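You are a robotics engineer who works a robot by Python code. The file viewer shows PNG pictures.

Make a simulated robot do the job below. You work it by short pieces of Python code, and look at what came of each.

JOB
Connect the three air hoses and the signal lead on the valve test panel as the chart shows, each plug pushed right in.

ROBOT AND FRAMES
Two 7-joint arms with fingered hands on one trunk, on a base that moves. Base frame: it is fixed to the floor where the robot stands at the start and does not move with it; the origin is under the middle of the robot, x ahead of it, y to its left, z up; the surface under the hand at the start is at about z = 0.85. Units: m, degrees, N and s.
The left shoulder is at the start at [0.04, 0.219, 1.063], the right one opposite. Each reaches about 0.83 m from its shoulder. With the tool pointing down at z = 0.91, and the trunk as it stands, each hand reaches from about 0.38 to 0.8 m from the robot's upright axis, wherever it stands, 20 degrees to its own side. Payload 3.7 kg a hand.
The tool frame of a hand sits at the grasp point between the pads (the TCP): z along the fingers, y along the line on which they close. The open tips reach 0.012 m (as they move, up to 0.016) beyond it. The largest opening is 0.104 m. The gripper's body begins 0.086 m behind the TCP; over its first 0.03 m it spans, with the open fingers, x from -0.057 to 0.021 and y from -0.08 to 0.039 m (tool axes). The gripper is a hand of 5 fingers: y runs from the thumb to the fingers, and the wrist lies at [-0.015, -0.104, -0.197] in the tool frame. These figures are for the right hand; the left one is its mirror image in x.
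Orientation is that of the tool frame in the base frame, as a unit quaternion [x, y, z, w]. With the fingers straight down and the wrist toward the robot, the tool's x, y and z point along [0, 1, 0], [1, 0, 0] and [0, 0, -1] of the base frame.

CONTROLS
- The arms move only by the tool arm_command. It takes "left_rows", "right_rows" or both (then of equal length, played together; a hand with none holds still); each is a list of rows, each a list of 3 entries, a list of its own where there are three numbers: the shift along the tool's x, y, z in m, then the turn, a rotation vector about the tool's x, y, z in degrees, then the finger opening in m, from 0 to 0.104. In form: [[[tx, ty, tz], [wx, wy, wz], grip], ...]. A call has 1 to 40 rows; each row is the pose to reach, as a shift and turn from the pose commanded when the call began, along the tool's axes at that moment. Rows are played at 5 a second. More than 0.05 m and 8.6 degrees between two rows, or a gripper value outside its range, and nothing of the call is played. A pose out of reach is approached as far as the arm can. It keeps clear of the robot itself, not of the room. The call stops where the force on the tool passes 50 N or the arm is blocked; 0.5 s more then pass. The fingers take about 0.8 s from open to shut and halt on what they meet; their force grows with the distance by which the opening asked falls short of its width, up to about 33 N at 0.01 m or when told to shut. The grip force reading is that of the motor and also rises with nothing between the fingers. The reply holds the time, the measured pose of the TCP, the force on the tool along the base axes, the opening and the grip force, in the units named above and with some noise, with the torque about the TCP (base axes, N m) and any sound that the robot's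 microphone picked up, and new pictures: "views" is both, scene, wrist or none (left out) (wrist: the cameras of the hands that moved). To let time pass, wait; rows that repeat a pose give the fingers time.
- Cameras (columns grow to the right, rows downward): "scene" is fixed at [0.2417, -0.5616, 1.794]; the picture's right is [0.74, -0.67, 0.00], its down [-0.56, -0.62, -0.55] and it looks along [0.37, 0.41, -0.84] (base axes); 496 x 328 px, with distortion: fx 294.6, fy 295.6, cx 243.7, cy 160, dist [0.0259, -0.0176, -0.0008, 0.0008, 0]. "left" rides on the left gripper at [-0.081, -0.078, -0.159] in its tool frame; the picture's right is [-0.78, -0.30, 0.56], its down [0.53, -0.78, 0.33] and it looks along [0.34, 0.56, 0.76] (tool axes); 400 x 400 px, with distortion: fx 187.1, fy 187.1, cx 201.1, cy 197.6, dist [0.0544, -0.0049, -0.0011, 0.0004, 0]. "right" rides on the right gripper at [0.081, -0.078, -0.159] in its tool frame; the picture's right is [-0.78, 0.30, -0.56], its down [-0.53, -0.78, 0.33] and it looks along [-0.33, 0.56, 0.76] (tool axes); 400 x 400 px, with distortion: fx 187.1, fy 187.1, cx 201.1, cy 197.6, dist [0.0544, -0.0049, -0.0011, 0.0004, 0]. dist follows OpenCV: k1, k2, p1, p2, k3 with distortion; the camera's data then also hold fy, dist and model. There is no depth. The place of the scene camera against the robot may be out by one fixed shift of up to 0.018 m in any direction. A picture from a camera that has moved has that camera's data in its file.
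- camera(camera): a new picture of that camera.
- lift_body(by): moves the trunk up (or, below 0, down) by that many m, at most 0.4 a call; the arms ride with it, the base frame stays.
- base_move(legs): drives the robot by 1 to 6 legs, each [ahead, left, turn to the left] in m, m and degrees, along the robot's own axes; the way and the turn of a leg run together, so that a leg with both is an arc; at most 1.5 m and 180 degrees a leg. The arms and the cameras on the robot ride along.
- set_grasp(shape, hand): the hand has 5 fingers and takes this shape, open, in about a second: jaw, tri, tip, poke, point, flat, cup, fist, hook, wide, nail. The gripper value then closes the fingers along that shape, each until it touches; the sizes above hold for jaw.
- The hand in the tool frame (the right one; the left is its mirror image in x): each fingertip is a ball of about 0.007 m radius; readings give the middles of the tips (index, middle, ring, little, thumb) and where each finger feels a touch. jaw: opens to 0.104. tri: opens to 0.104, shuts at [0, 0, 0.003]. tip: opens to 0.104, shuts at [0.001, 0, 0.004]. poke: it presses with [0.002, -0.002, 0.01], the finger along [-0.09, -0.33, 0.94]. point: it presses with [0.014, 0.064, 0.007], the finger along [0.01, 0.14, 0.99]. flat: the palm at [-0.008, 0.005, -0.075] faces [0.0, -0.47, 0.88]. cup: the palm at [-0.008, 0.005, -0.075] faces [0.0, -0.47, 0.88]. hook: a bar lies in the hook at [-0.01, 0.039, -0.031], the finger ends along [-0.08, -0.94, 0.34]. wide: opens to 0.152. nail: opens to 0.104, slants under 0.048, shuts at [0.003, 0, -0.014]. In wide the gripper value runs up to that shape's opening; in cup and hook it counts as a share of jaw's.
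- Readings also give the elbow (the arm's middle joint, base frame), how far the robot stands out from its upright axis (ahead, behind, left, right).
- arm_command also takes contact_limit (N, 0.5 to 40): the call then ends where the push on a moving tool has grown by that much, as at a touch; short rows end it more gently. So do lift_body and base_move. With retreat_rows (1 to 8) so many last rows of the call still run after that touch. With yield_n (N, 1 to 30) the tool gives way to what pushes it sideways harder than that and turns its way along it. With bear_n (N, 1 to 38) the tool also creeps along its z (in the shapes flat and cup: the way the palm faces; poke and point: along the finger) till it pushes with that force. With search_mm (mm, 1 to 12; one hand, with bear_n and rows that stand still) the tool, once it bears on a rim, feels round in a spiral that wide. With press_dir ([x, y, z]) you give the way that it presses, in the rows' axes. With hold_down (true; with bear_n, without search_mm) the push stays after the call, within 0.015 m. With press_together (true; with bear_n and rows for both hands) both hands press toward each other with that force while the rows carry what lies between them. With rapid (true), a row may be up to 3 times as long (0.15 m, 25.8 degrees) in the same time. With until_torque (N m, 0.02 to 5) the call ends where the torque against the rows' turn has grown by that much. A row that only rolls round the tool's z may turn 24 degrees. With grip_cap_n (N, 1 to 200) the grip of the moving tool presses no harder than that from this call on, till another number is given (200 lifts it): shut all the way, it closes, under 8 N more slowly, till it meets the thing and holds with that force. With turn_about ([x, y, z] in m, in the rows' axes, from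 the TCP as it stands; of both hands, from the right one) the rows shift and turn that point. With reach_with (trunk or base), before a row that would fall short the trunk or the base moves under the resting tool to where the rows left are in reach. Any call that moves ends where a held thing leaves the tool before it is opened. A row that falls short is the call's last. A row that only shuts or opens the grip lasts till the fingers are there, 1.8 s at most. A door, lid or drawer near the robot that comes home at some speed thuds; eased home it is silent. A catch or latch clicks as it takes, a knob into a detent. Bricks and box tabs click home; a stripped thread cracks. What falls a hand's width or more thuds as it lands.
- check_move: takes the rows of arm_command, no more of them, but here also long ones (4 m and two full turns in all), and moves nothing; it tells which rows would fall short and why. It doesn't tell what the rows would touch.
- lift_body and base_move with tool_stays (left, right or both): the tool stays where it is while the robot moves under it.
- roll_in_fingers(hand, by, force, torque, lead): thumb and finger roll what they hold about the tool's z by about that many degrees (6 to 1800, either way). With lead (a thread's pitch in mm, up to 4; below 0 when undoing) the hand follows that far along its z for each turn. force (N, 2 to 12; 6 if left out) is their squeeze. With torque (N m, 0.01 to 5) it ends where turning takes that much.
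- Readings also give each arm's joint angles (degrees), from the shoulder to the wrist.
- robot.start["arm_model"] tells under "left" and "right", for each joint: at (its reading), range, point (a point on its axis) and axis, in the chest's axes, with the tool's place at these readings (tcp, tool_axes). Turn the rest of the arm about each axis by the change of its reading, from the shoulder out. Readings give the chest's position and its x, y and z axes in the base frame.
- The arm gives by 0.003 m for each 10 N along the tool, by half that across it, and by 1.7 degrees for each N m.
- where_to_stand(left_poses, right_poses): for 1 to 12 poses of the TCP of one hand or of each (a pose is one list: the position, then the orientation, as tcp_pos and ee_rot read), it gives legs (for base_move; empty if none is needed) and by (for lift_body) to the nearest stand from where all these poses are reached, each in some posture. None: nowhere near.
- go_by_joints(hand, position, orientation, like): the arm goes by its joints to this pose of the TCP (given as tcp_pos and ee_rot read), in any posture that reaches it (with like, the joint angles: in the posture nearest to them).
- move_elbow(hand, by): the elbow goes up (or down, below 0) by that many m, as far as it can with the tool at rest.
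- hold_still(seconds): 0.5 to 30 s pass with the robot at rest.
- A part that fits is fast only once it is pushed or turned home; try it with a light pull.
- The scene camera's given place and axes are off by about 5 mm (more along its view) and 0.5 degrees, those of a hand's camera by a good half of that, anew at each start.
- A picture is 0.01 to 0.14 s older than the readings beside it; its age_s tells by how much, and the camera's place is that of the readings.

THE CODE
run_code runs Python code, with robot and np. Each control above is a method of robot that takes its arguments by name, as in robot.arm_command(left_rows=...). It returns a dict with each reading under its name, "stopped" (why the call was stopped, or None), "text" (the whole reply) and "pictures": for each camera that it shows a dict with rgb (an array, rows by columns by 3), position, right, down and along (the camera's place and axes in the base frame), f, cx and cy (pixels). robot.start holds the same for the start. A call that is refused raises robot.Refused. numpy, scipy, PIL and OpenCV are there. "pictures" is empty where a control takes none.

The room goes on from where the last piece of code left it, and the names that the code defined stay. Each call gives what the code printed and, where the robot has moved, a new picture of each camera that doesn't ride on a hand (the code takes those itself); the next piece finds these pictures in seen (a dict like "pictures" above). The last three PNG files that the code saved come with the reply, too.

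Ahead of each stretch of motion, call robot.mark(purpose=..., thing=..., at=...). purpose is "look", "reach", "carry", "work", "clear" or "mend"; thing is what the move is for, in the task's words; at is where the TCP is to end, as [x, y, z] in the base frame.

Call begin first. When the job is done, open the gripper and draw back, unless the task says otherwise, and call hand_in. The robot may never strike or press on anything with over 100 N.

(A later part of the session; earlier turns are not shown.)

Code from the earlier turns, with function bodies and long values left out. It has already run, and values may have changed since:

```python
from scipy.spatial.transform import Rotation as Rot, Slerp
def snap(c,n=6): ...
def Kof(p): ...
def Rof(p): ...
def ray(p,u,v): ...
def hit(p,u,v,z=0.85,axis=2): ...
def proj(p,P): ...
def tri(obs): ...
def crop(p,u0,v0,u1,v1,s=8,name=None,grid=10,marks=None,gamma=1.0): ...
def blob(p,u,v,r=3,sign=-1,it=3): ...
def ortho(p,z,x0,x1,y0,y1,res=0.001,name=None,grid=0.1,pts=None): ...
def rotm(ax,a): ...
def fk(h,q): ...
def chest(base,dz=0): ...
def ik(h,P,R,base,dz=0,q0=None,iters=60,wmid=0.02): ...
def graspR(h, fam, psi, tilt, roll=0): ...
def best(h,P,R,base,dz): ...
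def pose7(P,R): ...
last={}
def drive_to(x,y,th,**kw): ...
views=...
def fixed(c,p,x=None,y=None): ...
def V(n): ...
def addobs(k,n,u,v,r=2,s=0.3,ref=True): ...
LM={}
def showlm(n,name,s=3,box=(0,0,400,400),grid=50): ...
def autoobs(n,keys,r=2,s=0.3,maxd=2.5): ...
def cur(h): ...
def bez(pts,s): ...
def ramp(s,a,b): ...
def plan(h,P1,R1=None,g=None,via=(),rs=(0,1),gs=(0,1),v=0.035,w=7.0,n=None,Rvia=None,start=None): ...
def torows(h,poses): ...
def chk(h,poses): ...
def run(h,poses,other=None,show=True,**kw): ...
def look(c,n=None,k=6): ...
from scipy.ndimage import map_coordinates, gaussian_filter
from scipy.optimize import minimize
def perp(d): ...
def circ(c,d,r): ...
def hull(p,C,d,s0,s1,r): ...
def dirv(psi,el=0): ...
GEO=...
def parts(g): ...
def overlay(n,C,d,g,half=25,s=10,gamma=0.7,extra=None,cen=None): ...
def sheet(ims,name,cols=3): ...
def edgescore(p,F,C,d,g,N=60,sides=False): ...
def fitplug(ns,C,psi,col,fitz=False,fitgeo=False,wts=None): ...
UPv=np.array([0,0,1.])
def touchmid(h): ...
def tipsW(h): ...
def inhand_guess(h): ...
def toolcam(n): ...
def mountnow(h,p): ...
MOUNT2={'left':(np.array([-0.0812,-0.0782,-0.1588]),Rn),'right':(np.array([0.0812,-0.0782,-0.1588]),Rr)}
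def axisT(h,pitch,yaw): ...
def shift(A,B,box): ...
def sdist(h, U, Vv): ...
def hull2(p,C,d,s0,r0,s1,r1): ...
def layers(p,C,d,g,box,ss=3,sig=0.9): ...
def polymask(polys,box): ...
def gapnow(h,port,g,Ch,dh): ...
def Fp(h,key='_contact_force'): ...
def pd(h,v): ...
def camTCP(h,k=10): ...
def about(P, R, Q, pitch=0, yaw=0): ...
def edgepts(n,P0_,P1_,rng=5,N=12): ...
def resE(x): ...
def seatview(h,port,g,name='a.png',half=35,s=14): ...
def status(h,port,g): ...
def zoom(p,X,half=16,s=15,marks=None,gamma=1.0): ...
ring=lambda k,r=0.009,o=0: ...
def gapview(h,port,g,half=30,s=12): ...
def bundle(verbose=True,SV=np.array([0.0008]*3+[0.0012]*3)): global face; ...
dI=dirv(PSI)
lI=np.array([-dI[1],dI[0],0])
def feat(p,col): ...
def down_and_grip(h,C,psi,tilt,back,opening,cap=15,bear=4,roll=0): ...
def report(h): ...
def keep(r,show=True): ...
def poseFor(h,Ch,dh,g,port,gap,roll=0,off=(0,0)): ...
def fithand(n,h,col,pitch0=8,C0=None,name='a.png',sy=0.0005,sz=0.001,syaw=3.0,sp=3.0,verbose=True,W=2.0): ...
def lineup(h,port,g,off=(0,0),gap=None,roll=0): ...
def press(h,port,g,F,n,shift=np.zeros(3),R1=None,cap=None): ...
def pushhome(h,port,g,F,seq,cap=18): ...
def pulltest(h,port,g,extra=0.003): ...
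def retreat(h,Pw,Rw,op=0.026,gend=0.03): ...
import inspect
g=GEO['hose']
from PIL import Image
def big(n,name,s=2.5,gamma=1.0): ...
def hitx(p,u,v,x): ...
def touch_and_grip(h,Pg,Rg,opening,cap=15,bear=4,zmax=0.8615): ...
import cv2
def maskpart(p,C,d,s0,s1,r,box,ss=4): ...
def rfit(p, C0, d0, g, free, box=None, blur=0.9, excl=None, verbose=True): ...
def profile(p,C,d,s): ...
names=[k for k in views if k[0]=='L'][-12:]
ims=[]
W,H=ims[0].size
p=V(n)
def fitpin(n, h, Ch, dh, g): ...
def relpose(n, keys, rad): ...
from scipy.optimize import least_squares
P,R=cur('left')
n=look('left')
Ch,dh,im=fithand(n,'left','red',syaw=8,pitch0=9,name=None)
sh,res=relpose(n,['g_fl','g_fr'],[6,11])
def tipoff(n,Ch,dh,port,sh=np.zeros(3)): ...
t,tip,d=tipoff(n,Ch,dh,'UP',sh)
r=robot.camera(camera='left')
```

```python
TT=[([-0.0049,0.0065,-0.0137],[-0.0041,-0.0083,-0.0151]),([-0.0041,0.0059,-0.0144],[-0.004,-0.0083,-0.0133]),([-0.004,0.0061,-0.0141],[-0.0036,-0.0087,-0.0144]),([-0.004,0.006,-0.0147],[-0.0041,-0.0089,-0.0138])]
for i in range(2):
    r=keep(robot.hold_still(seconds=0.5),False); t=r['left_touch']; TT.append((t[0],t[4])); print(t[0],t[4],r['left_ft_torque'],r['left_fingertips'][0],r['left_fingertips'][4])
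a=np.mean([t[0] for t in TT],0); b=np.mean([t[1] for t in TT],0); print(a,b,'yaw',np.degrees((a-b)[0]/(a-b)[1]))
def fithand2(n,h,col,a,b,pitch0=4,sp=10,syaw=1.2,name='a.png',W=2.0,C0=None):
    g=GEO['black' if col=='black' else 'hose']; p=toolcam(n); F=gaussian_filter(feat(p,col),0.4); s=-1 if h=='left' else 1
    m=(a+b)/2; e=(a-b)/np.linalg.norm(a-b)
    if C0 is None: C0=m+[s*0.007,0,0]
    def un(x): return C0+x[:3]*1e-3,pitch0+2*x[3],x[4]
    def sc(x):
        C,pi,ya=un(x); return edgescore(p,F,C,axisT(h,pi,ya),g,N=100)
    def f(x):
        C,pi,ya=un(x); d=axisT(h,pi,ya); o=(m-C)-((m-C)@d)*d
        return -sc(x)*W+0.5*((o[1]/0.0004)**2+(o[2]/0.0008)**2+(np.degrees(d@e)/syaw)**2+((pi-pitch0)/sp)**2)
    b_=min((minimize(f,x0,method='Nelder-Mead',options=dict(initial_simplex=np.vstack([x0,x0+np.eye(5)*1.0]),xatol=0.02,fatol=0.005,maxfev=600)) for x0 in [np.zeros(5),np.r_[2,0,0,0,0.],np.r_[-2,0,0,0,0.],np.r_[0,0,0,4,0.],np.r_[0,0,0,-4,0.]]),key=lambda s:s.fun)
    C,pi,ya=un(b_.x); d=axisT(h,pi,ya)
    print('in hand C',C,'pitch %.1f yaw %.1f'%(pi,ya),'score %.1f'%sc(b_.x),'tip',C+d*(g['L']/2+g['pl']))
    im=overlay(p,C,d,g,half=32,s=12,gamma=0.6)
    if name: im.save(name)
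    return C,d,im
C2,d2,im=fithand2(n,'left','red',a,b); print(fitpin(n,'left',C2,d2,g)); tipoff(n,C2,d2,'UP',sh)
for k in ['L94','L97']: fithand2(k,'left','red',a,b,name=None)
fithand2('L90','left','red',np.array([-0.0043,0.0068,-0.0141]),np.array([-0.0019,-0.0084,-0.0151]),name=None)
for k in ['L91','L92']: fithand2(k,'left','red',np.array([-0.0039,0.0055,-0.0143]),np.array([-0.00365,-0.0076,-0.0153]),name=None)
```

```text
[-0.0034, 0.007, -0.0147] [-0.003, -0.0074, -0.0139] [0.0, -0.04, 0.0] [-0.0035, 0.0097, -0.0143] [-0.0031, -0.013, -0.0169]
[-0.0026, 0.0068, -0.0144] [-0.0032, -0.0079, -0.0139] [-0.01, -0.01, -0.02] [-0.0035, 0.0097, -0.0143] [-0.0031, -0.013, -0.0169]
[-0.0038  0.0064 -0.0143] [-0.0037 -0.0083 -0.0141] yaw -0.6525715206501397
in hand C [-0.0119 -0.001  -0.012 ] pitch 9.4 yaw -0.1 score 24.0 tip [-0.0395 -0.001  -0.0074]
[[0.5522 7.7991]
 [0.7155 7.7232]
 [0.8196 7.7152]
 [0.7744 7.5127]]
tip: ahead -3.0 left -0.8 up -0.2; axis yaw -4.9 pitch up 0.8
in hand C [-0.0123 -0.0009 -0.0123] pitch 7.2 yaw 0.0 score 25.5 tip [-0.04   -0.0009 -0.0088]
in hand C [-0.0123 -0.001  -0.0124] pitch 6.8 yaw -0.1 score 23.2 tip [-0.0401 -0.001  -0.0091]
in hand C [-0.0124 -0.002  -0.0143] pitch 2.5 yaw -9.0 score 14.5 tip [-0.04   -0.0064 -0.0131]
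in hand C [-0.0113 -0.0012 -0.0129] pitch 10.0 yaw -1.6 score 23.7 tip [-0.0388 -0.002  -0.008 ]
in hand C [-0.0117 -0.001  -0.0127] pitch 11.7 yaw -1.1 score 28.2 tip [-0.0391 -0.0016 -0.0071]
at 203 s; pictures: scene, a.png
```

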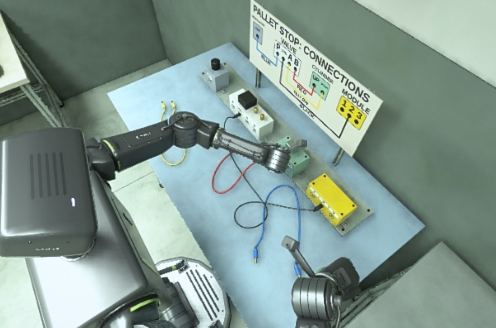

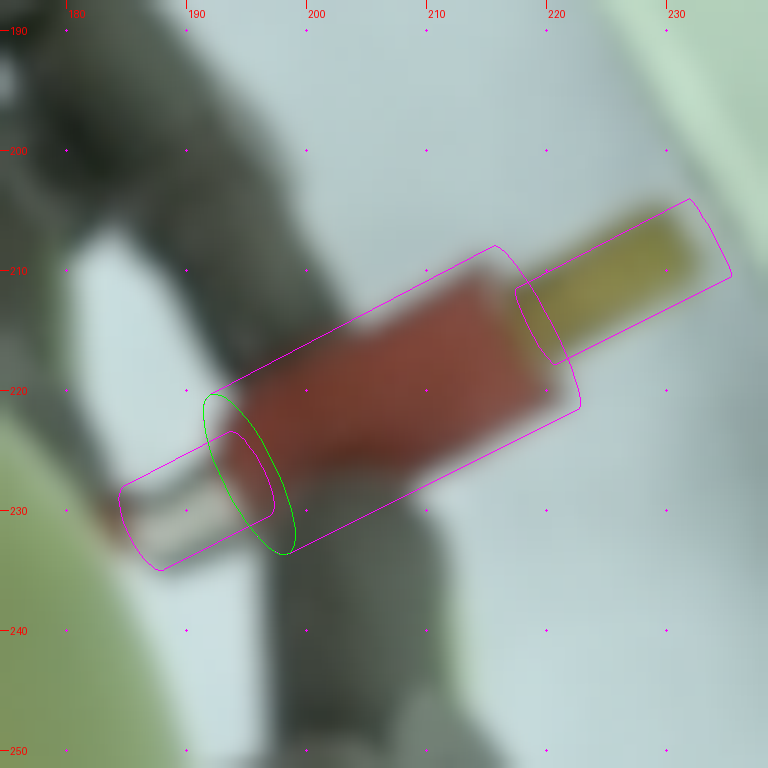

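```python
def centre(p,F,C,d,s,hw=7,flat=False):
    q=proj(p,np.array([C+d*s,C+d*(s+0.001)])); t=(q[1]-q[0]); t/=np.linalg.norm(t); nr=np.array([t[1],-t[0]])
    k=np.linspace(-hw,hw,int(hw*8)+1); f=np.mean([map_coordinates(F,(q[0][None]+j*t[None]+k[:,None]*nr[None]).T[::-1],order=1) for j in (-0.7,0,0.7)],0)
    gd=np.gradient(gaussian_filter(f,2),k); mid=len(k)//2
    def pk(idx,sg):
        y=sg*gd[idx]; i=np.argmax(y); lo,hi=max(i-4,0),min(i+5,len(idx)); w=np.clip(y[lo:hi]-0.6*y[i],0,None); return (w*k[idx][lo:hi]).sum()/w.sum()
    e0=pk(np.arange(0,mid-4),-1); e1=pk(np.arange(mid+5,len(k)),1)
    return (e0+e1)/2,e1-e0,q[0]+nr*(e0+e1)/2
def lines(n,C,d):
    p=toolcam(n); B=p['rgb'][...,2].astype(float); o=[]
    for s,hw in [(-0.019,6),(-0.017,6),(0.007,10.5),(0.009,10.5),(0.019,7),(0.022,7),(0.024,7)]:
        a_,w_,_=centre(p,B,C,d,s,hw); o.append('%.0f: %.2f (w%.1f)'%(s*1e3,a_,w_))
    print(n,'; '.join(o))
def model(a,b,pitch,h='left',back=0.0075):
    e=(a-b); yaw=np.degrees(e[0]/e[1])*(1 if h=='left' else -1); d=axisT(h,pitch,yaw); return (a+b)/2+d*back,d
aa,bb=np.array([-0.0043,0.0068,-0.0141]),np.array([-0.0019,-0.0084,-0.0151])
for pi in [8]: lines('L90',*model(aa,bb,pi))
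aa,bb=np.array([-0.0039,0.0055,-0.0143]),np.array([-0.00365,-0.0076,-0.0153])
for k in ['L91','L92']: lines(k,*model(aa,bb,8))
for pi in [8,4,0]:
    for k in ['L94','L97',n]: lines(k,*model(a,b,pi))
    print()
```

```text
code100:6: RuntimeWarning: invalid value encountered in scalar divide
  y=sg*gd[idx]; i=np.argmax(y); lo,hi=max(i-4,0),min(i+5,len(idx)); w=np.clip(y[lo:hi]-0.6*y[i],0,None); return (w*k[idx][lo:hi]).sum()/w.sum()
L90 -19: nan (wnan); -17: nan (wnan); 7: 0.65 (w14.3); 9: 0.84 (w14.4); 19: 1.20 (w8.7); 22: 1.40 (w8.7); 24: 1.48 (w8.6)
L91 -19: -0.03 (w7.9); -17: -0.16 (w8.0); 7: -0.92 (w13.8); 9: -1.03 (w13.8); 19: -1.22 (w8.3); 22: -1.33 (w8.4); 24: -1.34 (w8.5)
L92 -19: -0.24 (w8.1); -17: -0.36 (w8.3); 7: -0.67 (w14.0); 9: -0.69 (w14.1); 19: -0.84 (w8.3); 22: -0.89 (w8.4); 24: -0.88 (w8.5)
L94 -19: -0.66 (w8.0); -17: -0.78 (w8.1); 7: -0.18 (w13.8); 9: -0.15 (w13.8); 19: 0.13 (w7.8); 22: 0.22 (w8.0); 24: 0.25 (w8.1)
L97 -19: -0.83 (w7.8); -17: -0.92 (w8.0); 7: -0.15 (w13.7); 9: -0.11 (w13.8); 19: 0.24 (w7.9); 22: 0.45 (w8.0); 24: 0.48 (w8.0)
L100 -19: -1.39 (w7.6); -17: -1.35 (w7.9); 7: -0.61 (w13.8); 9: -0.49 (w13.9); 19: 0.11 (w7.8); 22: 0.27 (w7.9); 24: 0.39 (w7.8)

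L94 -19: -0.38 (w8.0); -17: -0.49 (w8.2); 7: -0.68 (w13.8); 9: -0.75 (w13.9); 19: -0.83 (w7.8); 22: -0.82 (w8.0); 24: -0.87 (w8.1)
L97 -19: -0.55 (w7.9); -17: -0.66 (w8.1); 7: -0.66 (w13.7); 9: -0.66 (w13.8); 19: -0.67 (w7.8); 22: -0.63 (w7.9); 24: -0.63 (w7.9)
L100 -19: -1.12 (w7.9); -17: -1.13 (w8.1); 7: -1.11 (w13.8); 9: -1.09 (w13.8); 19: -0.85 (w7.8); 22: -0.76 (w7.9); 24: -0.68 (w7.8)

L94 -19: -0.06 (w8.1); -17: -0.18 (w8.2); 7: -1.17 (w13.8); 9: -1.34 (w13.8); 19: -1.70 (w7.8); 22: -1.81 (w7.8); 24: -1.86 (w7.9)
L97 -19: -0.23 (w8.0); -17: -0.36 (w8.2); 7: -1.16 (w13.7); 9: -1.27 (w13.9); 19: -1.60 (w7.8); 22: -1.68 (w7.8); 24: -1.70 (w7.8)
L100 -19: -0.85 (w8.1); -17: -0.88 (w8.3); 7: -1.62 (w13.8); 9: -1.65 (w13.8); 19: -1.75 (w7.7); 22: -1.77 (w7.7); 24: -1.77 (w7.7)
at 203 s; pictures: none, as the robot has not moved
```

```python
def fitline(n,h,a,b,pitch0=6,back=0.0075,show=True):
    # plug pose in hand: yaw and pinch point from the touches, pitch and offset from the centre lines of ferrule, body and pin
    p=toolcam(n); B=p['rgb'][...,2].astype(float) if COL!='blue' else p['rgb'][...,0].astype(float)
    C,d=model(a,b,pitch0,h,back); pts=[]
    for s,hw in [(-0.019,6),(-0.017,6),(0.007,10.5),(0.009,10.5),(0.019,7),(0.022,7),(0.024,7)]:
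        F=B if s<0.012 and s>0 else p['rgb'][...,2].astype(float)
        o,w,q=centre(p,F,C,d,s,hw)
        if np.isfinite(o) and abs(w-(13.8 if 0<s<0.012 else 8.0))<1.3: pts.append((s,q))
    def un(x):
        C,d=model(a,b,x[0],h,back); return C+[0,x[1]*1e-3,x[2]*1e-3],d
    def f(x):
        C,d=un(x); q=proj(p,np.array([C-d*0.02,C+d*0.025])); t=(q[1]-q[0])/np.linalg.norm(q[1]-q[0]); nr=np.array([t[1],-t[0]])
        return np.r_[[(pp-q[0])@nr/0.12 for s,pp in pts],x[1]/0.5,x[2]/0.6,(x[0]-pitch0)/10]
    x=least_squares(f,[pitch0,0,0]).x; C,d=un(x)
    print('line fit: n',len(pts),'pitch %.1f yaw %.1f'%(x[0],np.degrees(np.arcsin(d[1]))),'shift',np.round(x[1:],2),'C',C,'tip',C+d*0.028,'res',np.round(f(x)[:len(pts)]*0.12,2))
    return C,d
COL='red'
n=look('left')
C2,d2=fitline(n,'left',a,b,3); sh,res=relpose(n,['g_fl','g_fr'],[6,11]); print(sh); tipoff(n,C2,d2,'UP',sh)
overlay(toolcam(n),C2,d2,g,half=32,s=12,gamma=0.6).save('a.png')
```

```text
line fit: n 7 pitch 4.8 yaw -0.7 shift [-0.79  0.58] C [-0.0112 -0.0018 -0.013 ] tip [-0.0391 -0.0021 -0.0106] res [ 0.01  0.02 -0.09 -0.07 -0.01  0.01  0.08]
[0.0012 0.0002 0.0011]
tip: ahead -4.0 left -1.8 up 2.8; axis yaw -5.5 pitch up 5.4
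at 203 s; pictures: a.png
```

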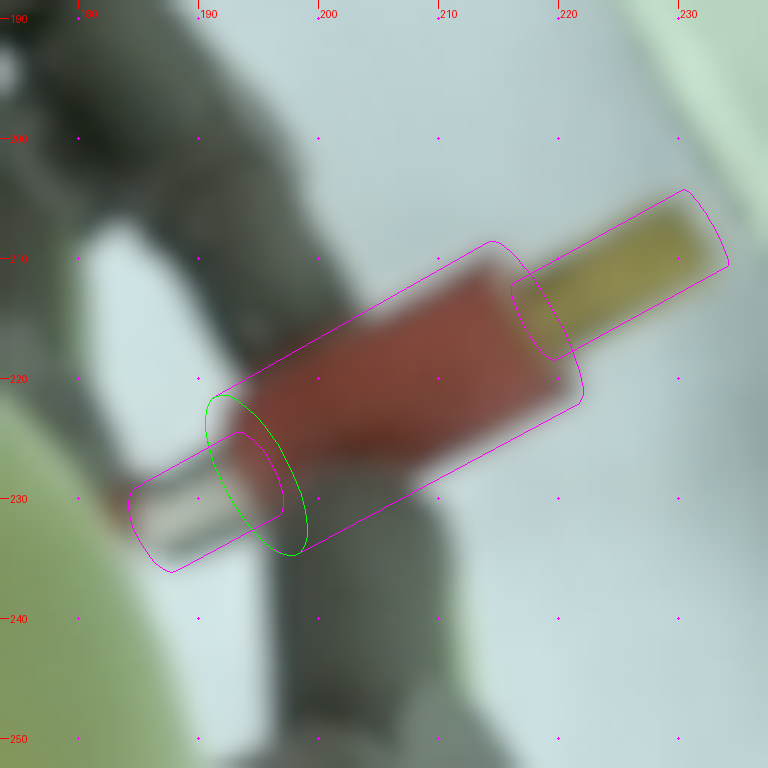

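```python
Ch,dh=C2,d2
def correct(h,t,d,extra=np.zeros(3),pk=1.0,yk=1.0,fwd=0.0,n=3):
    P,R=cur(h); Q=P+R@(Ch+dh*0.028)
    P1,R1=about(P,R,Q,pitch=pk*np.degrees(d[2]),yaw=-yk*np.degrees(d@lI))
    P1=P1-(t-(t@dI)*dI)+extra+dI*fwd
    return run(h,plan(h,P1,R1,0.0,n=n),show=False)
t,tip,d=tipoff(n,Ch,dh,'UP',sh)
correct('left',t,d,extra=lI*0.0002-UPv*0.0005,fwd=0.0015)
n=look('left'); tt=last['left_touch']; print(tt)
a=0.7*a+0.3*np.array(tt[0]); b=0.7*b+0.3*np.array(tt[4])
C2,d2=fitline(n,'left',a,b,4); sh,res=relpose(n,['g_fl','g_fr'],[6,11]); print(sh,res); t,tip,d=tipoff(n,C2,d2,'UP',sh)
overlay(n,tip-d*0.028,d,g,half=36,s=11,gamma=0.6,extra=[LM['UP']+sh,LM['UP']+sh-dI*0.01]).save('a.png')
```

```text
tip: ahead -4.0 left -1.8 up 2.8; axis yaw -5.5 pitch up 5.4
[[-0.0034, 0.0058, -0.0143], None, None, None, [-0.0027, -0.0076, -0.0141]]
line fit: n 6 pitch 4.2 yaw -1.3 shift [-0.73  0.53] C [-0.011  -0.0018 -0.0131] tip [-0.0389 -0.0025 -0.011 ] res [ 0.01  0.02 -0.1  -0.08  0.07  0.04]
[ 0.0001 -0.0002 -0.0007] [-1.135   0.42    0.646  -0.2912]
tip: ahead -1.2 left -1.3 up 0.3; axis yaw -0.7 pitch up 0.6
at 204 s; pictures: scene, a.png
```

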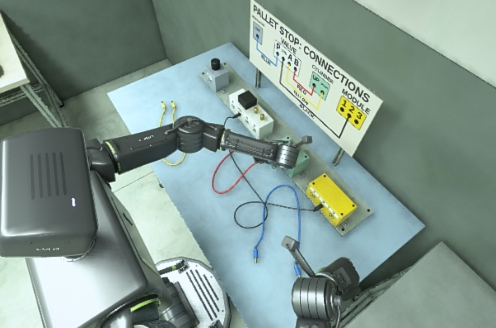

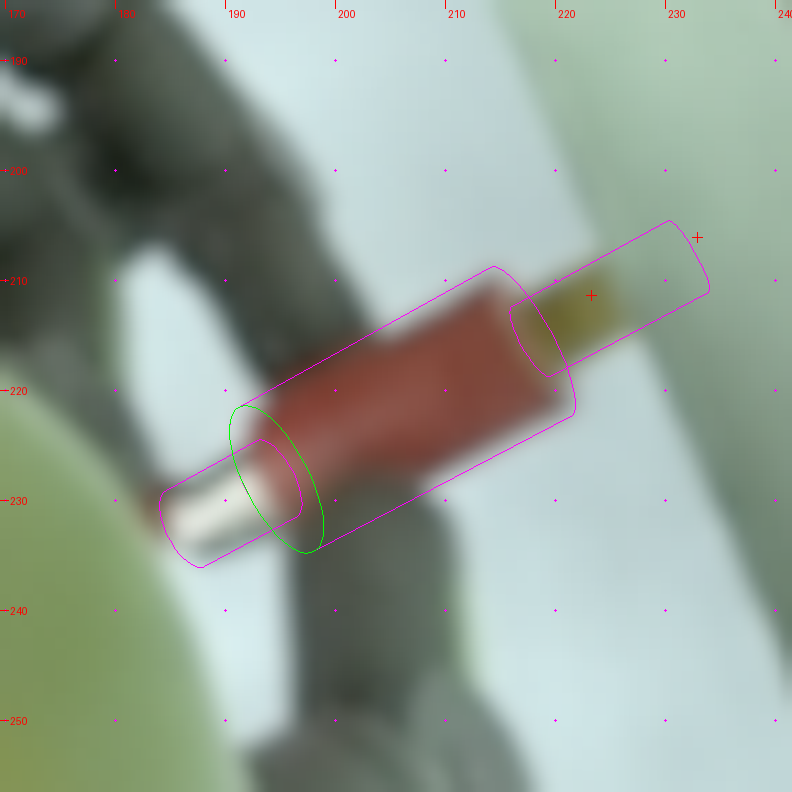

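```python
showlm(n,'a.png'); report('left')
```

```text
left tcp [0.6916, -0.1862, 0.8843] F [-0.5  0.  -0.9] w 0.008 gf 15.5 touch [[-0.0034, 0.0058, -0.0143], None, None, None, [-0.0027, -0.0076, -0.0141]] tips [-0.0035, 0.0097, -0.0143] [-0.0031, -0.013, -0.0169] q [74.9, 4.9, -83.1, 54.9, 46.7, -111.1, 138.1] stop None []
at 204 s; pictures: a.png
```

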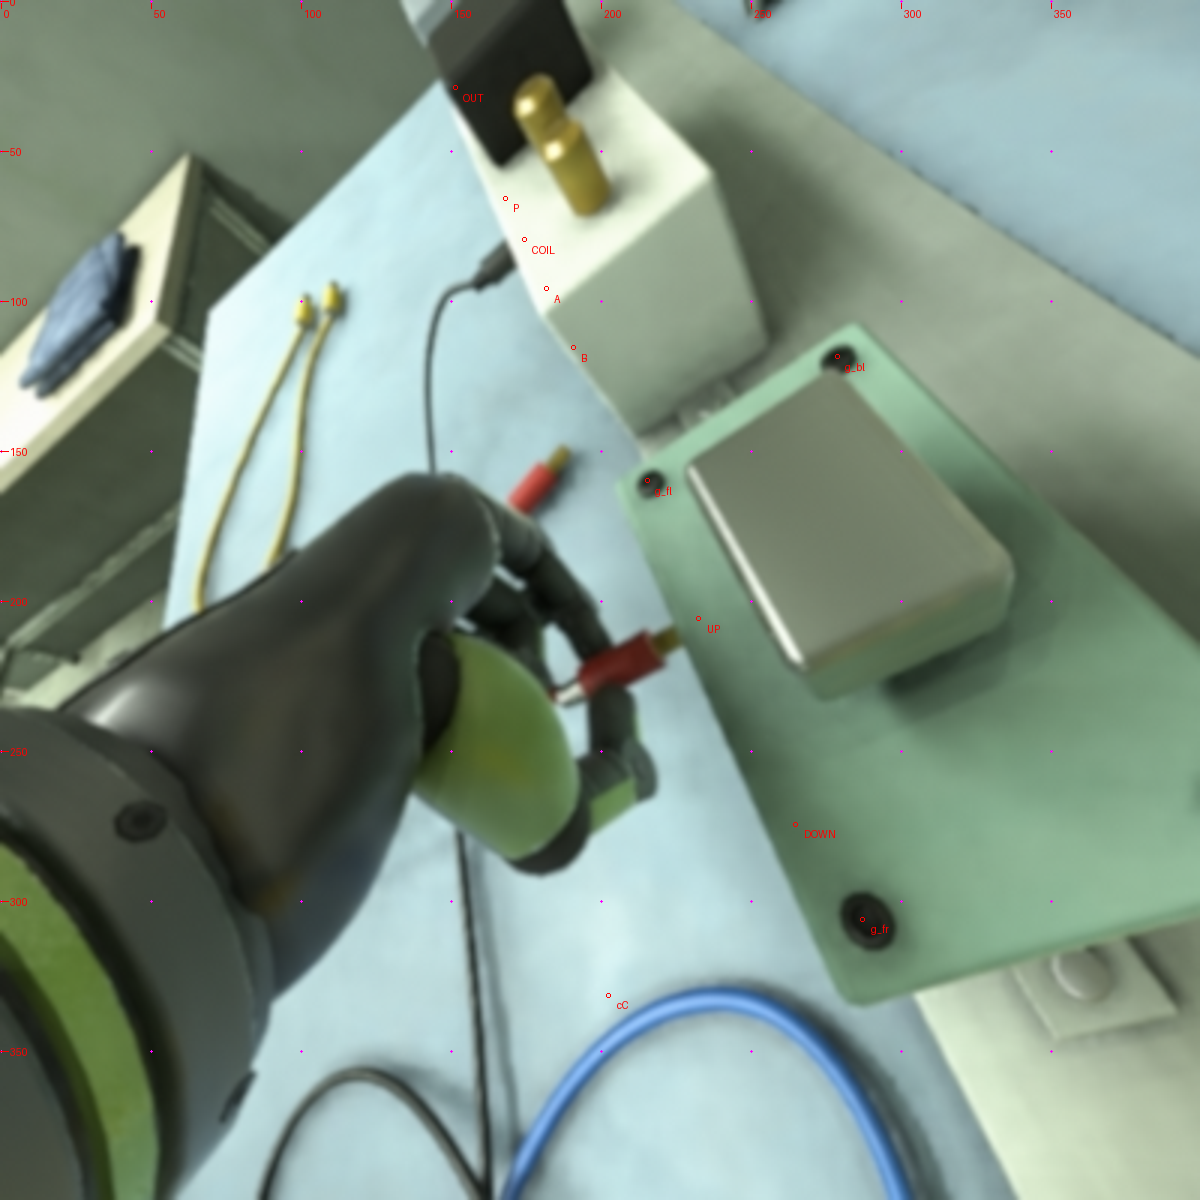

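```python
Ch,dh=C2,d2
s=press('left','UP',g,4,7,shift=lI*0.0005)
```

```text
press 4 : gap 12.6 mm, pin tip left 2.5 up 0.5 mean [-2.7  0.3 -0.4] T [0.03, -0.01, 0.05]
left tcp [0.6962, -0.1834, 0.8853] F [-3.5  0.1  0.3] w 0.0078 gf 14.2 touch [[-0.0035, 0.0063, -0.0143], None, None, None, [-0.002, -0.0079, -0.0145]] tips [-0.0035, 0.0097, -0.0143] [-0.0031, -0.013, -0.0169] q [75.0, 4.3, -83.2, 53.2, 46.5, -110.4, 137.3] stop None []
at 206 s; pictures: scene
```

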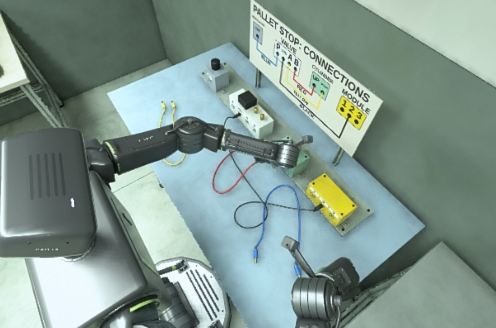

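```python
def blob2(p,u,v,r):
    a=p['rgb'].astype(float)[...,1]; 
    for it in range(3):
        yy,xx=np.mgrid[int(v-r-1):int(v+r+3),int(u-r-1):int(u+r+3)]; m=np.hypot(xx-u,yy-v)<=r; I=a[np.clip(yy,0,399),np.clip(xx,0,399)]
        lo=np.percentile(I[m],15); hi=np.percentile(I[m],85); w=np.clip((lo+0.7*(hi-lo)-I)/(0.4*(hi-lo)),0,1)*m
        u,v=(w*xx).sum()/w.sum(),(w*yy).sum()/w.sum()
    return np.array([u,v])
def relpose(n,keys,rad):
    p=V(n); o=np.array([blob2(p,*proj(p,LM[k])[0],r_) for k,r_ in zip(keys,rad)])
    def f(x): return np.r_[((proj(p,np.array([LM[k] for k in keys])+x*1e-3)-o)/0.4).ravel(),x/1.0]
    x=least_squares(f,np.zeros(3)).x; return x*1e-3,np.round(f(x)[:-3]*0.4,2)
n=look('left'); tt=last['left_touch']
a=0.6*a+0.4*np.array(tt[0]); b=0.6*b+0.4*np.array(tt[4])
C2,d2=fitline(n,'left',a,b,4); sh,res=relpose(n,['g_fl','g_fr'],[7,13]); print(sh,res); t,tip,d=tipoff(n,C2,d2,'UP',sh)
overlay(n,tip-d*0.028,d,g,half=36,s=11,gamma=0.6,extra=[LM['UP']+sh,LM['UP']+sh-dI*0.01]).save('a.png')
# earlier close view of the sockets
p=V('L92'); u,v=proj(p,LM['DOWN'])[0]; crop(p,int(u-22),int(v-22),int(u+22),int(v+22),16,None,grid=10,gamma=0.8).save('b.png')
print(np.linalg.norm(p['position']-LM['DOWN']))
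```

```text
line fit: n 5 pitch 2.9 yaw -3.2 shift [-0.68  0.49] C [-0.0107 -0.002  -0.0134] tip [-0.0386 -0.0035 -0.012 ] res [ 0.02  0.04 -0.15 -0.13  0.18]
[ 0.0004  0.0001 -0.0001] [-0.01 -0.01 -0.02  0.03]
tip: ahead 1.0 left -1.4 up 1.7; axis yaw -2.5 pitch up 2.0
0.3066153510610773
at 206 s; pictures: a.png, b.png
```

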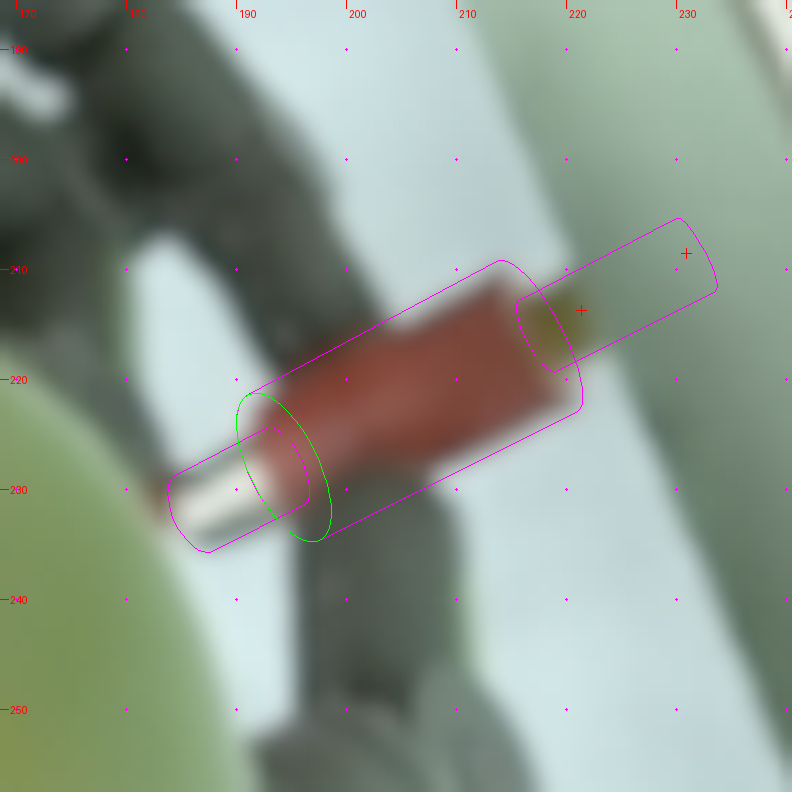

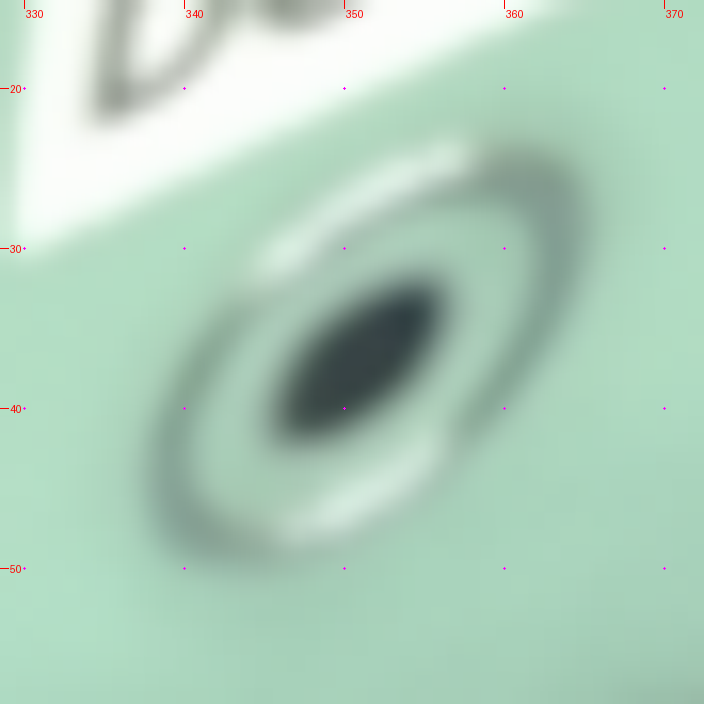

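```python
print(MOUNT2['right'])
def spot_search(h,base,targets,P0,R0,seed=0,nst=12,elev=22,dist=0.36,verbose=True):
    s=1 if h=='right' else -1; tc,Rm=MOUNT2[h]
    pts=np.array([[x*s,y,z] for x in(-0.058,0.024) for y in(-0.06,0.06) for z in(-0.129,-0.03)]+[[0,-0.03,-0.005],[0,0.03,-0.005],[-0.015*s,-0.104,-0.197],tc]); rad=np.r_[np.zeros(10),0.055,0.03]
    T0=targets[0]
    def un(x): return P0+x[:3]*0.1,Rot.from_rotvec(x[3:]).as_matrix()@R0
    def terms(x):
        P,R=un(x); cam=P+R@tc; W=P+pts@R.T; o=[]
        for T in targets:
            v=(R@Rm).T@(T-cam); u=v[:2]/max(v[2],0.05)
            o+=[max(abs(u[0])-0.85,0)*30,max(abs(u[1])-0.85,0)*30,max(min(u[0]*s+0.15,u[1]+0.35),0)*30]
        D=T0-cam; el=np.degrees(np.arcsin(-D[2]/np.linalg.norm(D))); az=np.degrees(np.arctan2(D@dI,s*D@lI))
        o+=[max(el-elev,0)*0.5,max(az-28,0)*0.5,max(12-az,0)*0.5,max(np.linalg.norm(D)-dist,0)*60]
        f=(W-T0)@dI+rad; z=W[:,2]-rad; l=-s*((W-T0)@lI)-rad
        o+=list(np.maximum(0.925-z,0)*200)+list(np.minimum(np.maximum(f+0.05,0),np.maximum(1.03-z,0))*200)+list(np.maximum(f-0.08,0)*200)+list(np.maximum(0.235-l,0)*200)
        return np.array(o),el,az,np.linalg.norm(D)
    rng=np.random.default_rng(seed); out=[]
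    for i in range(nst):
        x0=np.r_[rng.normal(0,0.5,3),rng.normal(0,0.6,3)]; xa=x0*0.7
        r=least_squares(lambda x:np.r_[terms(x)[0],0.15*x[:3],0.4*(x[3:]-xa[3:])],x0)
        P,R=un(r.x); t_,el,az,di=terms(r.x)
        if np.abs(t_).max()>0.6: continue
        q,e,m,_=best(h,P,R,base,0.118)
        ang=np.degrees(np.linalg.norm(r.x[3:]))
        out.append((e,m,ang,P,R,q,el,az,di))
        if verbose: print('e %.3f m %.0f turn %.0f'%(e,m,ang),np.round(P,3),'z',np.round(R[:,2],2),'y',np.round(R[:,1],2),'el %.0f az %.0f d %.2f'%(el,az,di),np.round(q))
    return out
Pr,Rr=cur('right'); print(Pr,Rr,last['right_joint angles'])
outs=spot_search('right',(0.0968,-0.22,-8.0),[LM['UP'],LM['B']],Pr,Rr,nst=25,dist=0.40)
```

```text
(array([ 0.0812, -0.0782, -0.1588]), array([[-0.7772, -0.5333, -0.3341],
       [ 0.2957, -0.7781,  0.5541],
       [-0.5554,  0.3319,  0.7625]]))
[ 0.4814 -0.5764  1.051 ] [[ 0.2614  0.965   0.0196]
 [ 0.9615 -0.2622  0.0829]
 [ 0.0851 -0.0028 -0.9964]] [108.4, 78.2, -97.1, 128.3, 70.4, -73.0, 62.0]
e 0.000 m 21 turn 79 [ 0.536 -0.675  0.972] z [-0.29 -0.79 -0.54] y [ 0.51 -0.61  0.61] el 11 az 14 d 0.33 [ 26.  -2.  -6.  92. -83. -87.  27.]
e 0.000 m 20 turn 78 [ 0.534 -0.672  0.959] z [-0.34 -0.76 -0.56] y [ 0.53 -0.64  0.55] el 10 az 14 d 0.33 [ 26.  -3.  -5.  91. -82. -88.  24.]
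e 0.000 m 19 turn 77 [ 0.531 -0.671  0.96 ] z [-0.41 -0.72 -0.55] y [ 0.58 -0.68  0.46] el 10 az 14 d 0.33 [ 28.  -4.  -3.  89. -81. -90.  17.]
e 0.000 m 16 turn 77 [ 0.525 -0.667  0.968] z [-0.55 -0.67 -0.5 ] y [ 0.62 -0.73  0.28] el 11 az 14 d 0.33 [ 33.  -7.  -0.  86. -83. -94.   4.]
e 0.000 m 16 turn 83 [ 0.522 -0.672  1.028] z [-0.63 -0.68 -0.37] y [ 0.64 -0.73  0.23] el 16 az 14 d 0.34 [ 38.  -7.   0.  85. -89. -95.  -8.]
e 0.000 m 47 turn 108 [ 0.67  -0.475  1.047] z [ 0.98  0.14 -0.17] y [-0.02  0.81  0.59] el 9 az 28 d 0.40 [ 36.  51. -43.  97.   3.  17.   4.]
e 0.000 m 21 turn 78 [ 0.535 -0.673  0.959] z [-0.3  -0.77 -0.56] y [ 0.51 -0.63  0.59] el 10 az 14 d 0.33 [ 25.  -2.  -6.  91. -82. -88.  27.]
e 0.000 m 11 turn 83 [ 0.48  -0.648  0.972] z [-0.77 -0.52 -0.36] y [ 0.56 -0.83 -0.01] el 10 az 19 d 0.33 [  35.  -12.    7.   84.  -91. -101.  -13.]
e 0.000 m 47 turn 108 [ 0.67  -0.475  1.047] z [ 0.98  0.14 -0.17] y [-0.02  0.81  0.59] el 9 az 28 d 0.40 [ 36.  51. -43.  97.   3.  17.   4.]
e 0.000 m 19 turn 78 [ 0.531 -0.673  0.975] z [-0.41 -0.74 -0.53] y [ 0.58 -0.66  0.48] el 11 az 14 d 0.33 [ 29.  -4.  -4.  90. -82. -90.  15.]
at 206 s; pictures: none, as the robot has not moved
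```

```python
src=inspect.getsource(spot_search).replace("o+=[max(abs(u[0])-0.85,0)*30","o+=[max(0.5-v[2]/np.linalg.norm(v),0)*100,max(abs(u[0])-0.85,0)*30").replace("max(az-28,0)","max(az-24,0)")
exec(src)
outs=spot_search('right',(0.0968,-0.22,-8.0),[LM['UP'],LM['B']],Pr,Rr,nst=40,dist=0.40,elev=22,seed=1)
```

```text
at 206 s; pictures: none, as the robot has not moved
```

```python
src2=src.replace("if np.abs(t_).max()>0.6: continue","if np.abs(t_).max()>1.5: continue").replace("max(az-24,0)","max(az-30,0)").replace("0.15*x[:3],0.4*(x[3:]-xa[3:])","0.1*x[:3],0.25*(x[3:]-xa[3:])")
exec(src2)
outs=spot_search('right',(0.0968,-0.22,-8.0),[LM['UP'],LM['B']],Pr,Rr,nst=30,dist=0.44,elev=26,seed=1)
```

```text
e 0.000 m 44 turn 73 [ 0.559 -0.469  0.921] z [-0.22  0.1  -0.97] y [ 0.54  0.84 -0.03] el 26 az 30 d 0.45 [ 66.  48. -66.  84. 104. -71. -32.]
e 0.000 m 39 turn 33 [ 0.556 -0.486  0.929] z [-0.04  0.52 -0.86] y [1.   0.09 0.  ] el 27 az 31 d 0.45 [ 29.  49. -24. 105.  73. -64.  25.]
e 0.000 m 39 turn 33 [ 0.556 -0.485  0.929] z [-0.04  0.52 -0.85] y [1.   0.09 0.  ] el 27 az 31 d 0.45 [ 29.  49. -24. 105.  73. -64.  25.]
e 0.000 m 40 turn 99 [ 0.578 -0.513  0.931] z [ 0.02 -0.38 -0.93] y [ 0.16  0.92 -0.37] el 26 az 30 d 0.45 [ 85.  44. -87.  85. -85.  75. 129.]
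e 0.000 m 43 turn 102 [ 0.639 -0.511  1.032] z [ 0.97  0.11 -0.21] y [0.05 0.76 0.64] el 7 az 30 d 0.44 [ 27.  57. -37. 101.  13.  18.  -0.]
e 0.000 m 41 turn 32 [ 0.56  -0.505  0.93 ] z [-0.05  0.37 -0.93] y [0.98 0.19 0.02] el 27 az 31 d 0.45 [ 35.  52. -29. 103.  73. -65.  17.]
e 0.000 m 37 turn 66 [ 0.593 -0.41   0.97 ] z [ 0.25  0.91 -0.33] y [ 0.96 -0.26  0.  ] el 26 az 30 d 0.45 [  42.   59.  -61.  107. -109.    9. -108.]
e 0.000 m 45 turn 69 [ 0.676 -0.506  1.042] z [ 0.64  0.06 -0.77] y [0.56 0.65 0.51] el 26 az 30 d 0.44 [ 48.  50. -38.  99.  70. -38. -27.]
e 0.000 m 37 turn 66 [ 0.593 -0.41   0.97 ] z [ 0.25  0.91 -0.33] y [ 0.96 -0.26  0.  ] el 26 az 30 d 0.45 [  43.   59.  -61.  107. -109.    9. -108.]
e 0.000 m 44 turn 73 [ 0.559 -0.469  0.921] z [-0.22  0.11 -0.97] y [ 0.54  0.84 -0.03] el 26 az 30 d 0.45 [ 66.  48. -66.  84. 104. -71. -32.]
e 0.000 m 41 turn 32 [ 0.56  -0.505  0.93 ] z [-0.05  0.37 -0.93] y [0.98 0.19 0.02] el 27 az 31 d 0.45 [ 35.  52. -29. 103.  73. -65.  17.]
e 0.000 m 44 turn 103 [ 0.532 -0.421  0.978] z [ 0.1   0.97 -0.23] y [-0.   -0.23 -0.97] el 26 az 12 d 0.44 [ 67.  59. -70. 100. -69.  68. -59.]
e 0.000 m 41 turn 32 [ 0.56  -0.505  0.93 ] z [-0.05  0.37 -0.93] y [0.98 0.19 0.02] el 27 az 31 d 0.45 [ 35.  52. -29. 103.  73. -65.  17.]
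e 0.000 m 41 turn 32 [ 0.56  -0.505  0.93 ] z [-0.05  0.37 -0.93] y [0.98 0.19 0.02] el 27 az 31 d 0.45 [ 35.  52. -29. 103.  73. -65.  17.]
e 0.000 m 27 turn 73 [ 0.62  -0.474  0.993] z [ 0.68  0.67 -0.29] y [ 0.71 -0.7   0.06] el 28 az 32 d 0.46 [ 12.  37. -18. 117.  14. -37. 104.]
e 0.000 m 41 turn 32 [ 0.56  -0.505  0.93 ] z [-0.05  0.37 -0.93] y [0.98 0.19 0.02] el 27 az 31 d 0.45 [ 35.  52. -29. 103.  73. -65.  17.]
e 0.000 m 41 turn 32 [ 0.56  -0.505  0.93 ] z [-0.05  0.37 -0.93] y [0.98 0.19 0.02] el 27 az 31 d 0.45 [ 35.  52. -29. 103.  73. -65.  17.]
e 0.000 m 30 turn 98 [ 0.476 -0.434  1.013] z [-0.41  0.91  0.12] y [ 0.21  0.22 -0.95] el 26 az 12 d 0.44 [  60.   56.  -65.   87.  -44.   85. -107.]
e 0.000 m 41 turn 32 [ 0.56  -0.505  0.93 ] z [-0.05  0.37 -0.93] y [0.98 0.19 0.02] el 27 az 31 d 0.45 [ 35.  52. -29. 103.  73. -65.  17.]
e 0.000 m 39 turn 33 [ 0.556 -0.485  0.929] z [-0.04  0.52 -0.85] y [1.   0.09 0.  ] el 27 az 31 d 0.45 [ 29.  49. -24. 105.  73. -64.  25.]
e 0.000 m 41 turn 32 [ 0.56  -0.505  0.93 ] z [-0.05  0.37 -0.93] y [0.98 0.19 0.02] el 27 az 31 d 0.45 [ 35.  52. -29. 103.  73. -65.  17.]
e 0.000 m 52 turn 68 [ 0.629 -0.47   0.978] z [ 0.26  0.21 -0.94] y [0.59 0.74 0.33] el 26 az 31 d 0.45 [ 50.  46. -40.  92.  89. -58. -34.]
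e 0.000 m 30 turn 98 [ 0.476 -0.434  1.013] z [-0.41  0.91  0.12] y [ 0.21  0.22 -0.95] el 26 az 12 d 0.44 [  60.   56.  -65.   87.  -45.   85. -107.]
e 0.000 m 39 turn 33 [ 0.556 -0.485  0.929] z [-0.04  0.52 -0.86] y [1.   0.09 0.  ] el 27 az 31 d 0.45 [ 29.  49. -24. 105.  73. -64.  25.]
e 0.000 m 23 turn 98 [ 0.538 -0.464  0.92 ] z [-0.39  0.05 -0.92] y [ 0.14  0.99 -0.01] el 26 az 24 d 0.45 [ 71.  37. -71.  65. 116. -92. -56.]
at 206 s; pictures: none, as the robot has not moved
```

```python
src3=src2.replace("max(az-30,0)","max(az-17,0)").replace("max(12-az,0)","max(9-az,0)").replace("1.03-z","0.995-z").replace("0.925-z","0.915-z").replace("f+0.05","f+0.035")
exec(src3)
outs=spot_search('right',(0.0968,-0.22,-8.0),[LM['UP'],LM['B']],Pr,Rr,nst=30,dist=0.44,elev=29,seed=2)
```

```text
e 0.000 m 24 turn 83 [ 0.503 -0.463  0.992] z [-0.58  0.81 -0.09] y [ 0.42  0.2  -0.89] el 29 az 9 d 0.44 [  68.   50.  -71.   74.  -51.   91. -127.]
e 0.000 m 43 turn 41 [ 0.576 -0.517  0.94 ] z [-0.37  0.48 -0.79] y [ 0.93  0.22 -0.3 ] el 31 az 18 d 0.45 [ 65.  51. -61.  79. 101. -72.  14.]
e 0.000 m 43 turn 41 [ 0.576 -0.517  0.94 ] z [-0.37  0.48 -0.79] y [ 0.93  0.22 -0.3 ] el 31 az 18 d 0.45 [ 65.  51. -61.  79. 101. -72.  14.]
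e 0.000 m 20 turn 81 [ 0.575 -0.476  0.929] z [-0.55  0.2  -0.81] y [ 0.46  0.88 -0.09] el 29 az 17 d 0.44 [ 71.  31. -66.  47. 113. -95. -42.]
e 0.000 m 43 turn 41 [ 0.576 -0.517  0.94 ] z [-0.37  0.48 -0.79] y [ 0.93  0.22 -0.3 ] el 31 az 18 d 0.45 [ 65.  51. -61.  79. 101. -72.  14.]
e 0.000 m 38 turn 98 [ 0.656 -0.48   0.964] z [ 0.02 -0.   -1.  ] y [0.13 0.99 0.  ] el 29 az 18 d 0.45 [ 86.  31. -86.  51. -58.  77. 105.]
e 0.000 m 36 turn 84 [ 0.527 -0.444  0.987] z [-0.35  0.93 -0.14] y [ 0.41  0.01 -0.91] el 29 az 9 d 0.44 [  65.   53.  -66.   83.  -58.   79. -109.]
e 0.000 m 50 turn 66 [ 0.678 -0.431  0.996] z [ 0.01  0.83 -0.56] y [0.88 0.26 0.4 ] el 29 az 17 d 0.44 [ 47.  27. -22.  65. 104. -63. -20.]
e 0.000 m 67 turn 92 [ 0.742 -0.521  1.018] z [ 0.75  0.16 -0.64] y [0.22 0.86 0.47] el 18 az 17 d 0.44 [ 73.  48. -76.  69. -33.  31.  70.]
e 0.000 m 38 turn 80 [ 0.579 -0.416  0.992] z [-0.36  0.93 -0.11] y [ 0.82  0.26 -0.52] el 29 az 10 d 0.45 [ 44.  38. -33.  75. 112. -77.  41.]
e 0.000 m 24 turn 83 [ 0.503 -0.463  0.992] z [-0.58  0.81 -0.09] y [ 0.42  0.2  -0.89] el 29 az 9 d 0.44 [  68.   50.  -71.   74.  -51.   91. -127.]
e 0.000 m 26 turn 83 [ 0.507 -0.459  0.991] z [-0.54  0.83 -0.1 ] y [ 0.42  0.17 -0.89] el 29 az 9 d 0.44 [  68.   51.  -70.   76.  -52.   89. -124.]
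e 0.000 m 43 turn 41 [ 0.576 -0.517  0.94 ] z [-0.37  0.48 -0.79] y [ 0.93  0.22 -0.3 ] el 31 az 18 d 0.45 [ 65.  51. -61.  79. 101. -72.  14.]
e 0.000 m 43 turn 41 [ 0.576 -0.517  0.94 ] z [-0.37  0.48 -0.79] y [ 0.93  0.22 -0.3 ] el 31 az 18 d 0.45 [ 65.  51. -61.  79. 101. -72.  14.]
e 0.000 m 20 turn 84 [ 0.539 -0.432  0.992] z [-0.66  0.74 -0.09] y [ 0.68  0.54 -0.5 ] el 29 az 9 d 0.44 [ 54.  36. -43.  62. 122. -95.  25.]
e 0.000 m 46 turn 66 [ 0.698 -0.439  1.01 ] z [ 0.2  0.9 -0.4] y [ 0.93 -0.04  0.37] el 29 az 17 d 0.44 [  80.   47. -101.   73.   26.   28.  115.]
e 0.000 m 47 turn 65 [ 0.688 -0.435  1.001] z [ 0.09  0.86 -0.5 ] y [0.91 0.13 0.39] el 29 az 17 d 0.44 [  81.   45. -100.   68.   10.   35.  123.]
e 0.000 m 43 turn 41 [ 0.576 -0.517  0.94 ] z [-0.37  0.48 -0.79] y [ 0.93  0.22 -0.3 ] el 31 az 18 d 0.45 [ 65.  51. -61.  79. 101. -72.  14.]
e 0.000 m 38 turn 98 [ 0.656 -0.48   0.964] z [ 0.02 -0.   -1.  ] y [0.13 0.99 0.  ] el 29 az 18 d 0.45 [ 86.  31. -86.  51. -58.  77. 105.]
at 206 s; pictures: none, as the robot has not moved
```

```python
src4=src3.replace("0.235-l","0.2-l")
exec(src4)
outs=spot_search('right',(0.0968,-0.22,-8.0),[LM['UP'],LM['B']],Pr,Rr,nst=40,dist=0.31,elev=22,seed=3)
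```

```text
at 206 s; pictures: none, as the robot has not moved
```

```python
exec(src4.replace("max(az-17,0)","max(az-19,0)").replace("0.2-l","0.19-l"))
outs=spot_search('right',(0.0968,-0.22,-8.0),[LM['UP'],LM['B']],Pr,Rr,nst=40,dist=0.36,elev=22,seed=3)
```

```text
e 0.000 m 35 turn 119 [ 0.512 -0.362  1.016] z [-0.23  0.91  0.35] y [-0.09  0.34 -0.94] el 22 az 9 d 0.36 [ 58.  45. -65.  82. -38.  80. -89.]
e 0.000 m 64 turn 96 [ 0.764 -0.446  1.028] z [ 0.84  0.19 -0.51] y [0.15 0.82 0.55] el 19 az 19 d 0.36 [ 70.  41. -74.  73. -22.  19.  55.]
e 0.000 m 55 turn 95 [ 0.744 -0.409  1.036] z [ 0.62  0.61 -0.49] y [0.11 0.55 0.83] el 20 az 19 d 0.37 [ 65.  34. -65.  57. -11.  45.  64.]
e 0.000 m 34 turn 119 [ 0.511 -0.362  1.017] z [-0.24  0.9   0.36] y [-0.09  0.35 -0.93] el 22 az 9 d 0.36 [ 58.  45. -65.  81. -38.  81. -90.]
e 0.000 m 35 turn 136 [ 0.552 -0.361  0.962] z [ 0.19  0.92 -0.35] y [-0.68 -0.13 -0.72] el 20 az 9 d 0.37 [ 78.  42. -83.  84. -55.  80. -24.]
e 0.000 m 24 turn 157 [ 0.539 -0.356  0.948] z [ 0.12  0.95 -0.28] y [-0.94  0.02 -0.33] el 7 az 10 d 0.36 [ 75.  35. -90.  67. -34.  91. -19.]
e 0.000 m 35 turn 119 [ 0.512 -0.362  1.016] z [-0.23  0.91  0.35] y [-0.09  0.34 -0.94] el 22 az 9 d 0.36 [ 58.  45. -65.  82. -38.  80. -89.]
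e 0.000 m 34 turn 119 [ 0.511 -0.362  1.017] z [-0.24  0.9   0.36] y [-0.09  0.35 -0.93] el 22 az 9 d 0.36 [ 58.  45. -65.  81. -38.  81. -90.]
e 0.000 m 64 turn 95 [ 0.764 -0.449  1.031] z [ 0.84  0.21 -0.5 ] y [0.15 0.79 0.59] el 18 az 19 d 0.36 [ 67.  41. -71.  72. -19.  20.  52.]
e 0.000 m 35 turn 118 [ 0.512 -0.362  1.016] z [-0.23  0.91  0.35] y [-0.09  0.34 -0.94] el 22 az 9 d 0.36 [ 58.  45. -65.  82. -38.  80. -89.]
e 0.000 m 34 turn 119 [ 0.511 -0.362  1.017] z [-0.24  0.9   0.36] y [-0.09  0.35 -0.93] el 22 az 9 d 0.36 [ 58.  45. -65.  81. -38.  81. -90.]
e 0.000 m 64 turn 95 [ 0.764 -0.449  1.031] z [ 0.84  0.21 -0.5 ] y [0.15 0.79 0.59] el 18 az 19 d 0.36 [ 67.  41. -71.  72. -19.  20.  52.]
e 0.000 m 64 turn 95 [ 0.764 -0.449  1.031] z [ 0.84  0.21 -0.5 ] y [0.15 0.79 0.59] el 18 az 19 d 0.36 [ 67.  41. -71.  72. -19.  20.  52.]
at 206 s; pictures: none, as the robot has not moved
```

```python
o=[x for x in outs if x[1]>60][0]; Ps,Rs=o[3],o[4]; print(Ps,Rs)
poses=plan('right',Ps,Rs,0.03,via=[(Pr+Ps)/2+[0,0,0.02]],v=0.035,w=7)
r=chk('right',poses)
tc,Rm=MOUNT2['right']; cam=Ps+Rs@tc
for k in ['UP','B']:
    v=(Rs@Rm).T@(LM[k]-cam); print(k,201+187*v[0]/v[2],198+187*v[1]/v[2])
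print(cam, (cam-LM['UP'])@dI,(cam-LM['UP'])@lI)
q=np.array(last['right_joint angles'])
for P_,R_,_ in poses:
    q,e,m,pts=ik('right',P_,R_,(0.0968,-0.22,-8.0),0.118,q,iters=25); print(np.round(q),round(e,4),np.round(pts[3],2),np.round(pts[5],2))
```

```text
[ 0.7637 -0.4461  1.0283] [[-0.5286  0.1497  0.8355]
 [ 0.5361  0.8221  0.1918]
 [-0.6582  0.5493 -0.5148]]
16 rows: every row is in reach
right fingertips at the last pose, as now bent (base frame): [[0.754, -0.428, 1.047], [0.729, -0.462, 1.057], [0.73, -0.474, 1.07], [0.73, -0.482, 1.08], [0.747, -0.464, 1.023]]
UP 55.12522577054315 74.92821205981116
B 66.95524077248785 39.048284611874635
[ 0.5764 -0.4973  1.0137] -0.11128843159455956 -0.322804133476278
[101.  77. -88. 126.  69. -74.  60.] 0.0 [ 0.15 -0.75  1.2 ] [ 0.38 -0.58  1.24]
[ 95.  74. -83. 125.  66. -71.  58.] 0.0 [ 0.17 -0.75  1.19] [ 0.39 -0.57  1.24]
[ 90.  72. -80. 124.  61. -68.  55.] 0.0 [ 0.18 -0.75  1.19] [ 0.4  -0.56  1.23]
[ 86.  70. -78. 123.  56. -63.  51.] 0.0 [ 0.19 -0.75  1.18] [ 0.41 -0.56  1.22]
[ 82.  69. -75. 122.  52. -59.  47.] 0.0 [ 0.2  -0.74  1.17] [ 0.42 -0.55  1.21]
[ 79.  67. -73. 120.  48. -53.  43.] 0.0 [ 0.2  -0.74  1.16] [ 0.42 -0.55  1.2 ]
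[ 75.  66. -72. 118.  45. -48.  39.] 0.0 [ 0.21 -0.74  1.15] [ 0.43 -0.56  1.19]
[ 72.  65. -70. 116.  43. -42.  34.] 0.0 [ 0.21 -0.74  1.14] [ 0.44 -0.56  1.17]
[ 70.  63. -69. 113.  42. -35.  28.] 0.0 [ 0.22 -0.73  1.13] [ 0.45 -0.56  1.16]
[ 68.  61. -69. 109.  42. -28.  20.] 0.0 [ 0.23 -0.73  1.13] [ 0.47 -0.57  1.15]
[ 68.  59. -71. 105.  45. -21.  11.] 0.0 [ 0.24 -0.72  1.12] [ 0.48 -0.57  1.14]
[ 71.  57. -76. 100.  52. -13.   0.] 0.0 [ 0.25 -0.72  1.13] [ 0.5  -0.57  1.12]
[ 83.  54. -94.  93.  62.   0.  -9.] 0.0 [ 0.27 -0.71  1.16] [ 0.53 -0.58  1.11]
[  90.   49. -106.   85.   52.   12.    1.] 0.0 [ 0.3  -0.7   1.18] [ 0.55 -0.58  1.1 ]
[  87.   44. -104.   77.   38.   18.   11.] 0.0 [ 0.31 -0.68  1.17] [ 0.58 -0.58  1.09]
[  84.   42. -100.   73.   28.   20.   18.] 0.0 [ 0.32 -0.67  1.15] [ 0.59 -0.58  1.08]
at 206 s; pictures: scene
```

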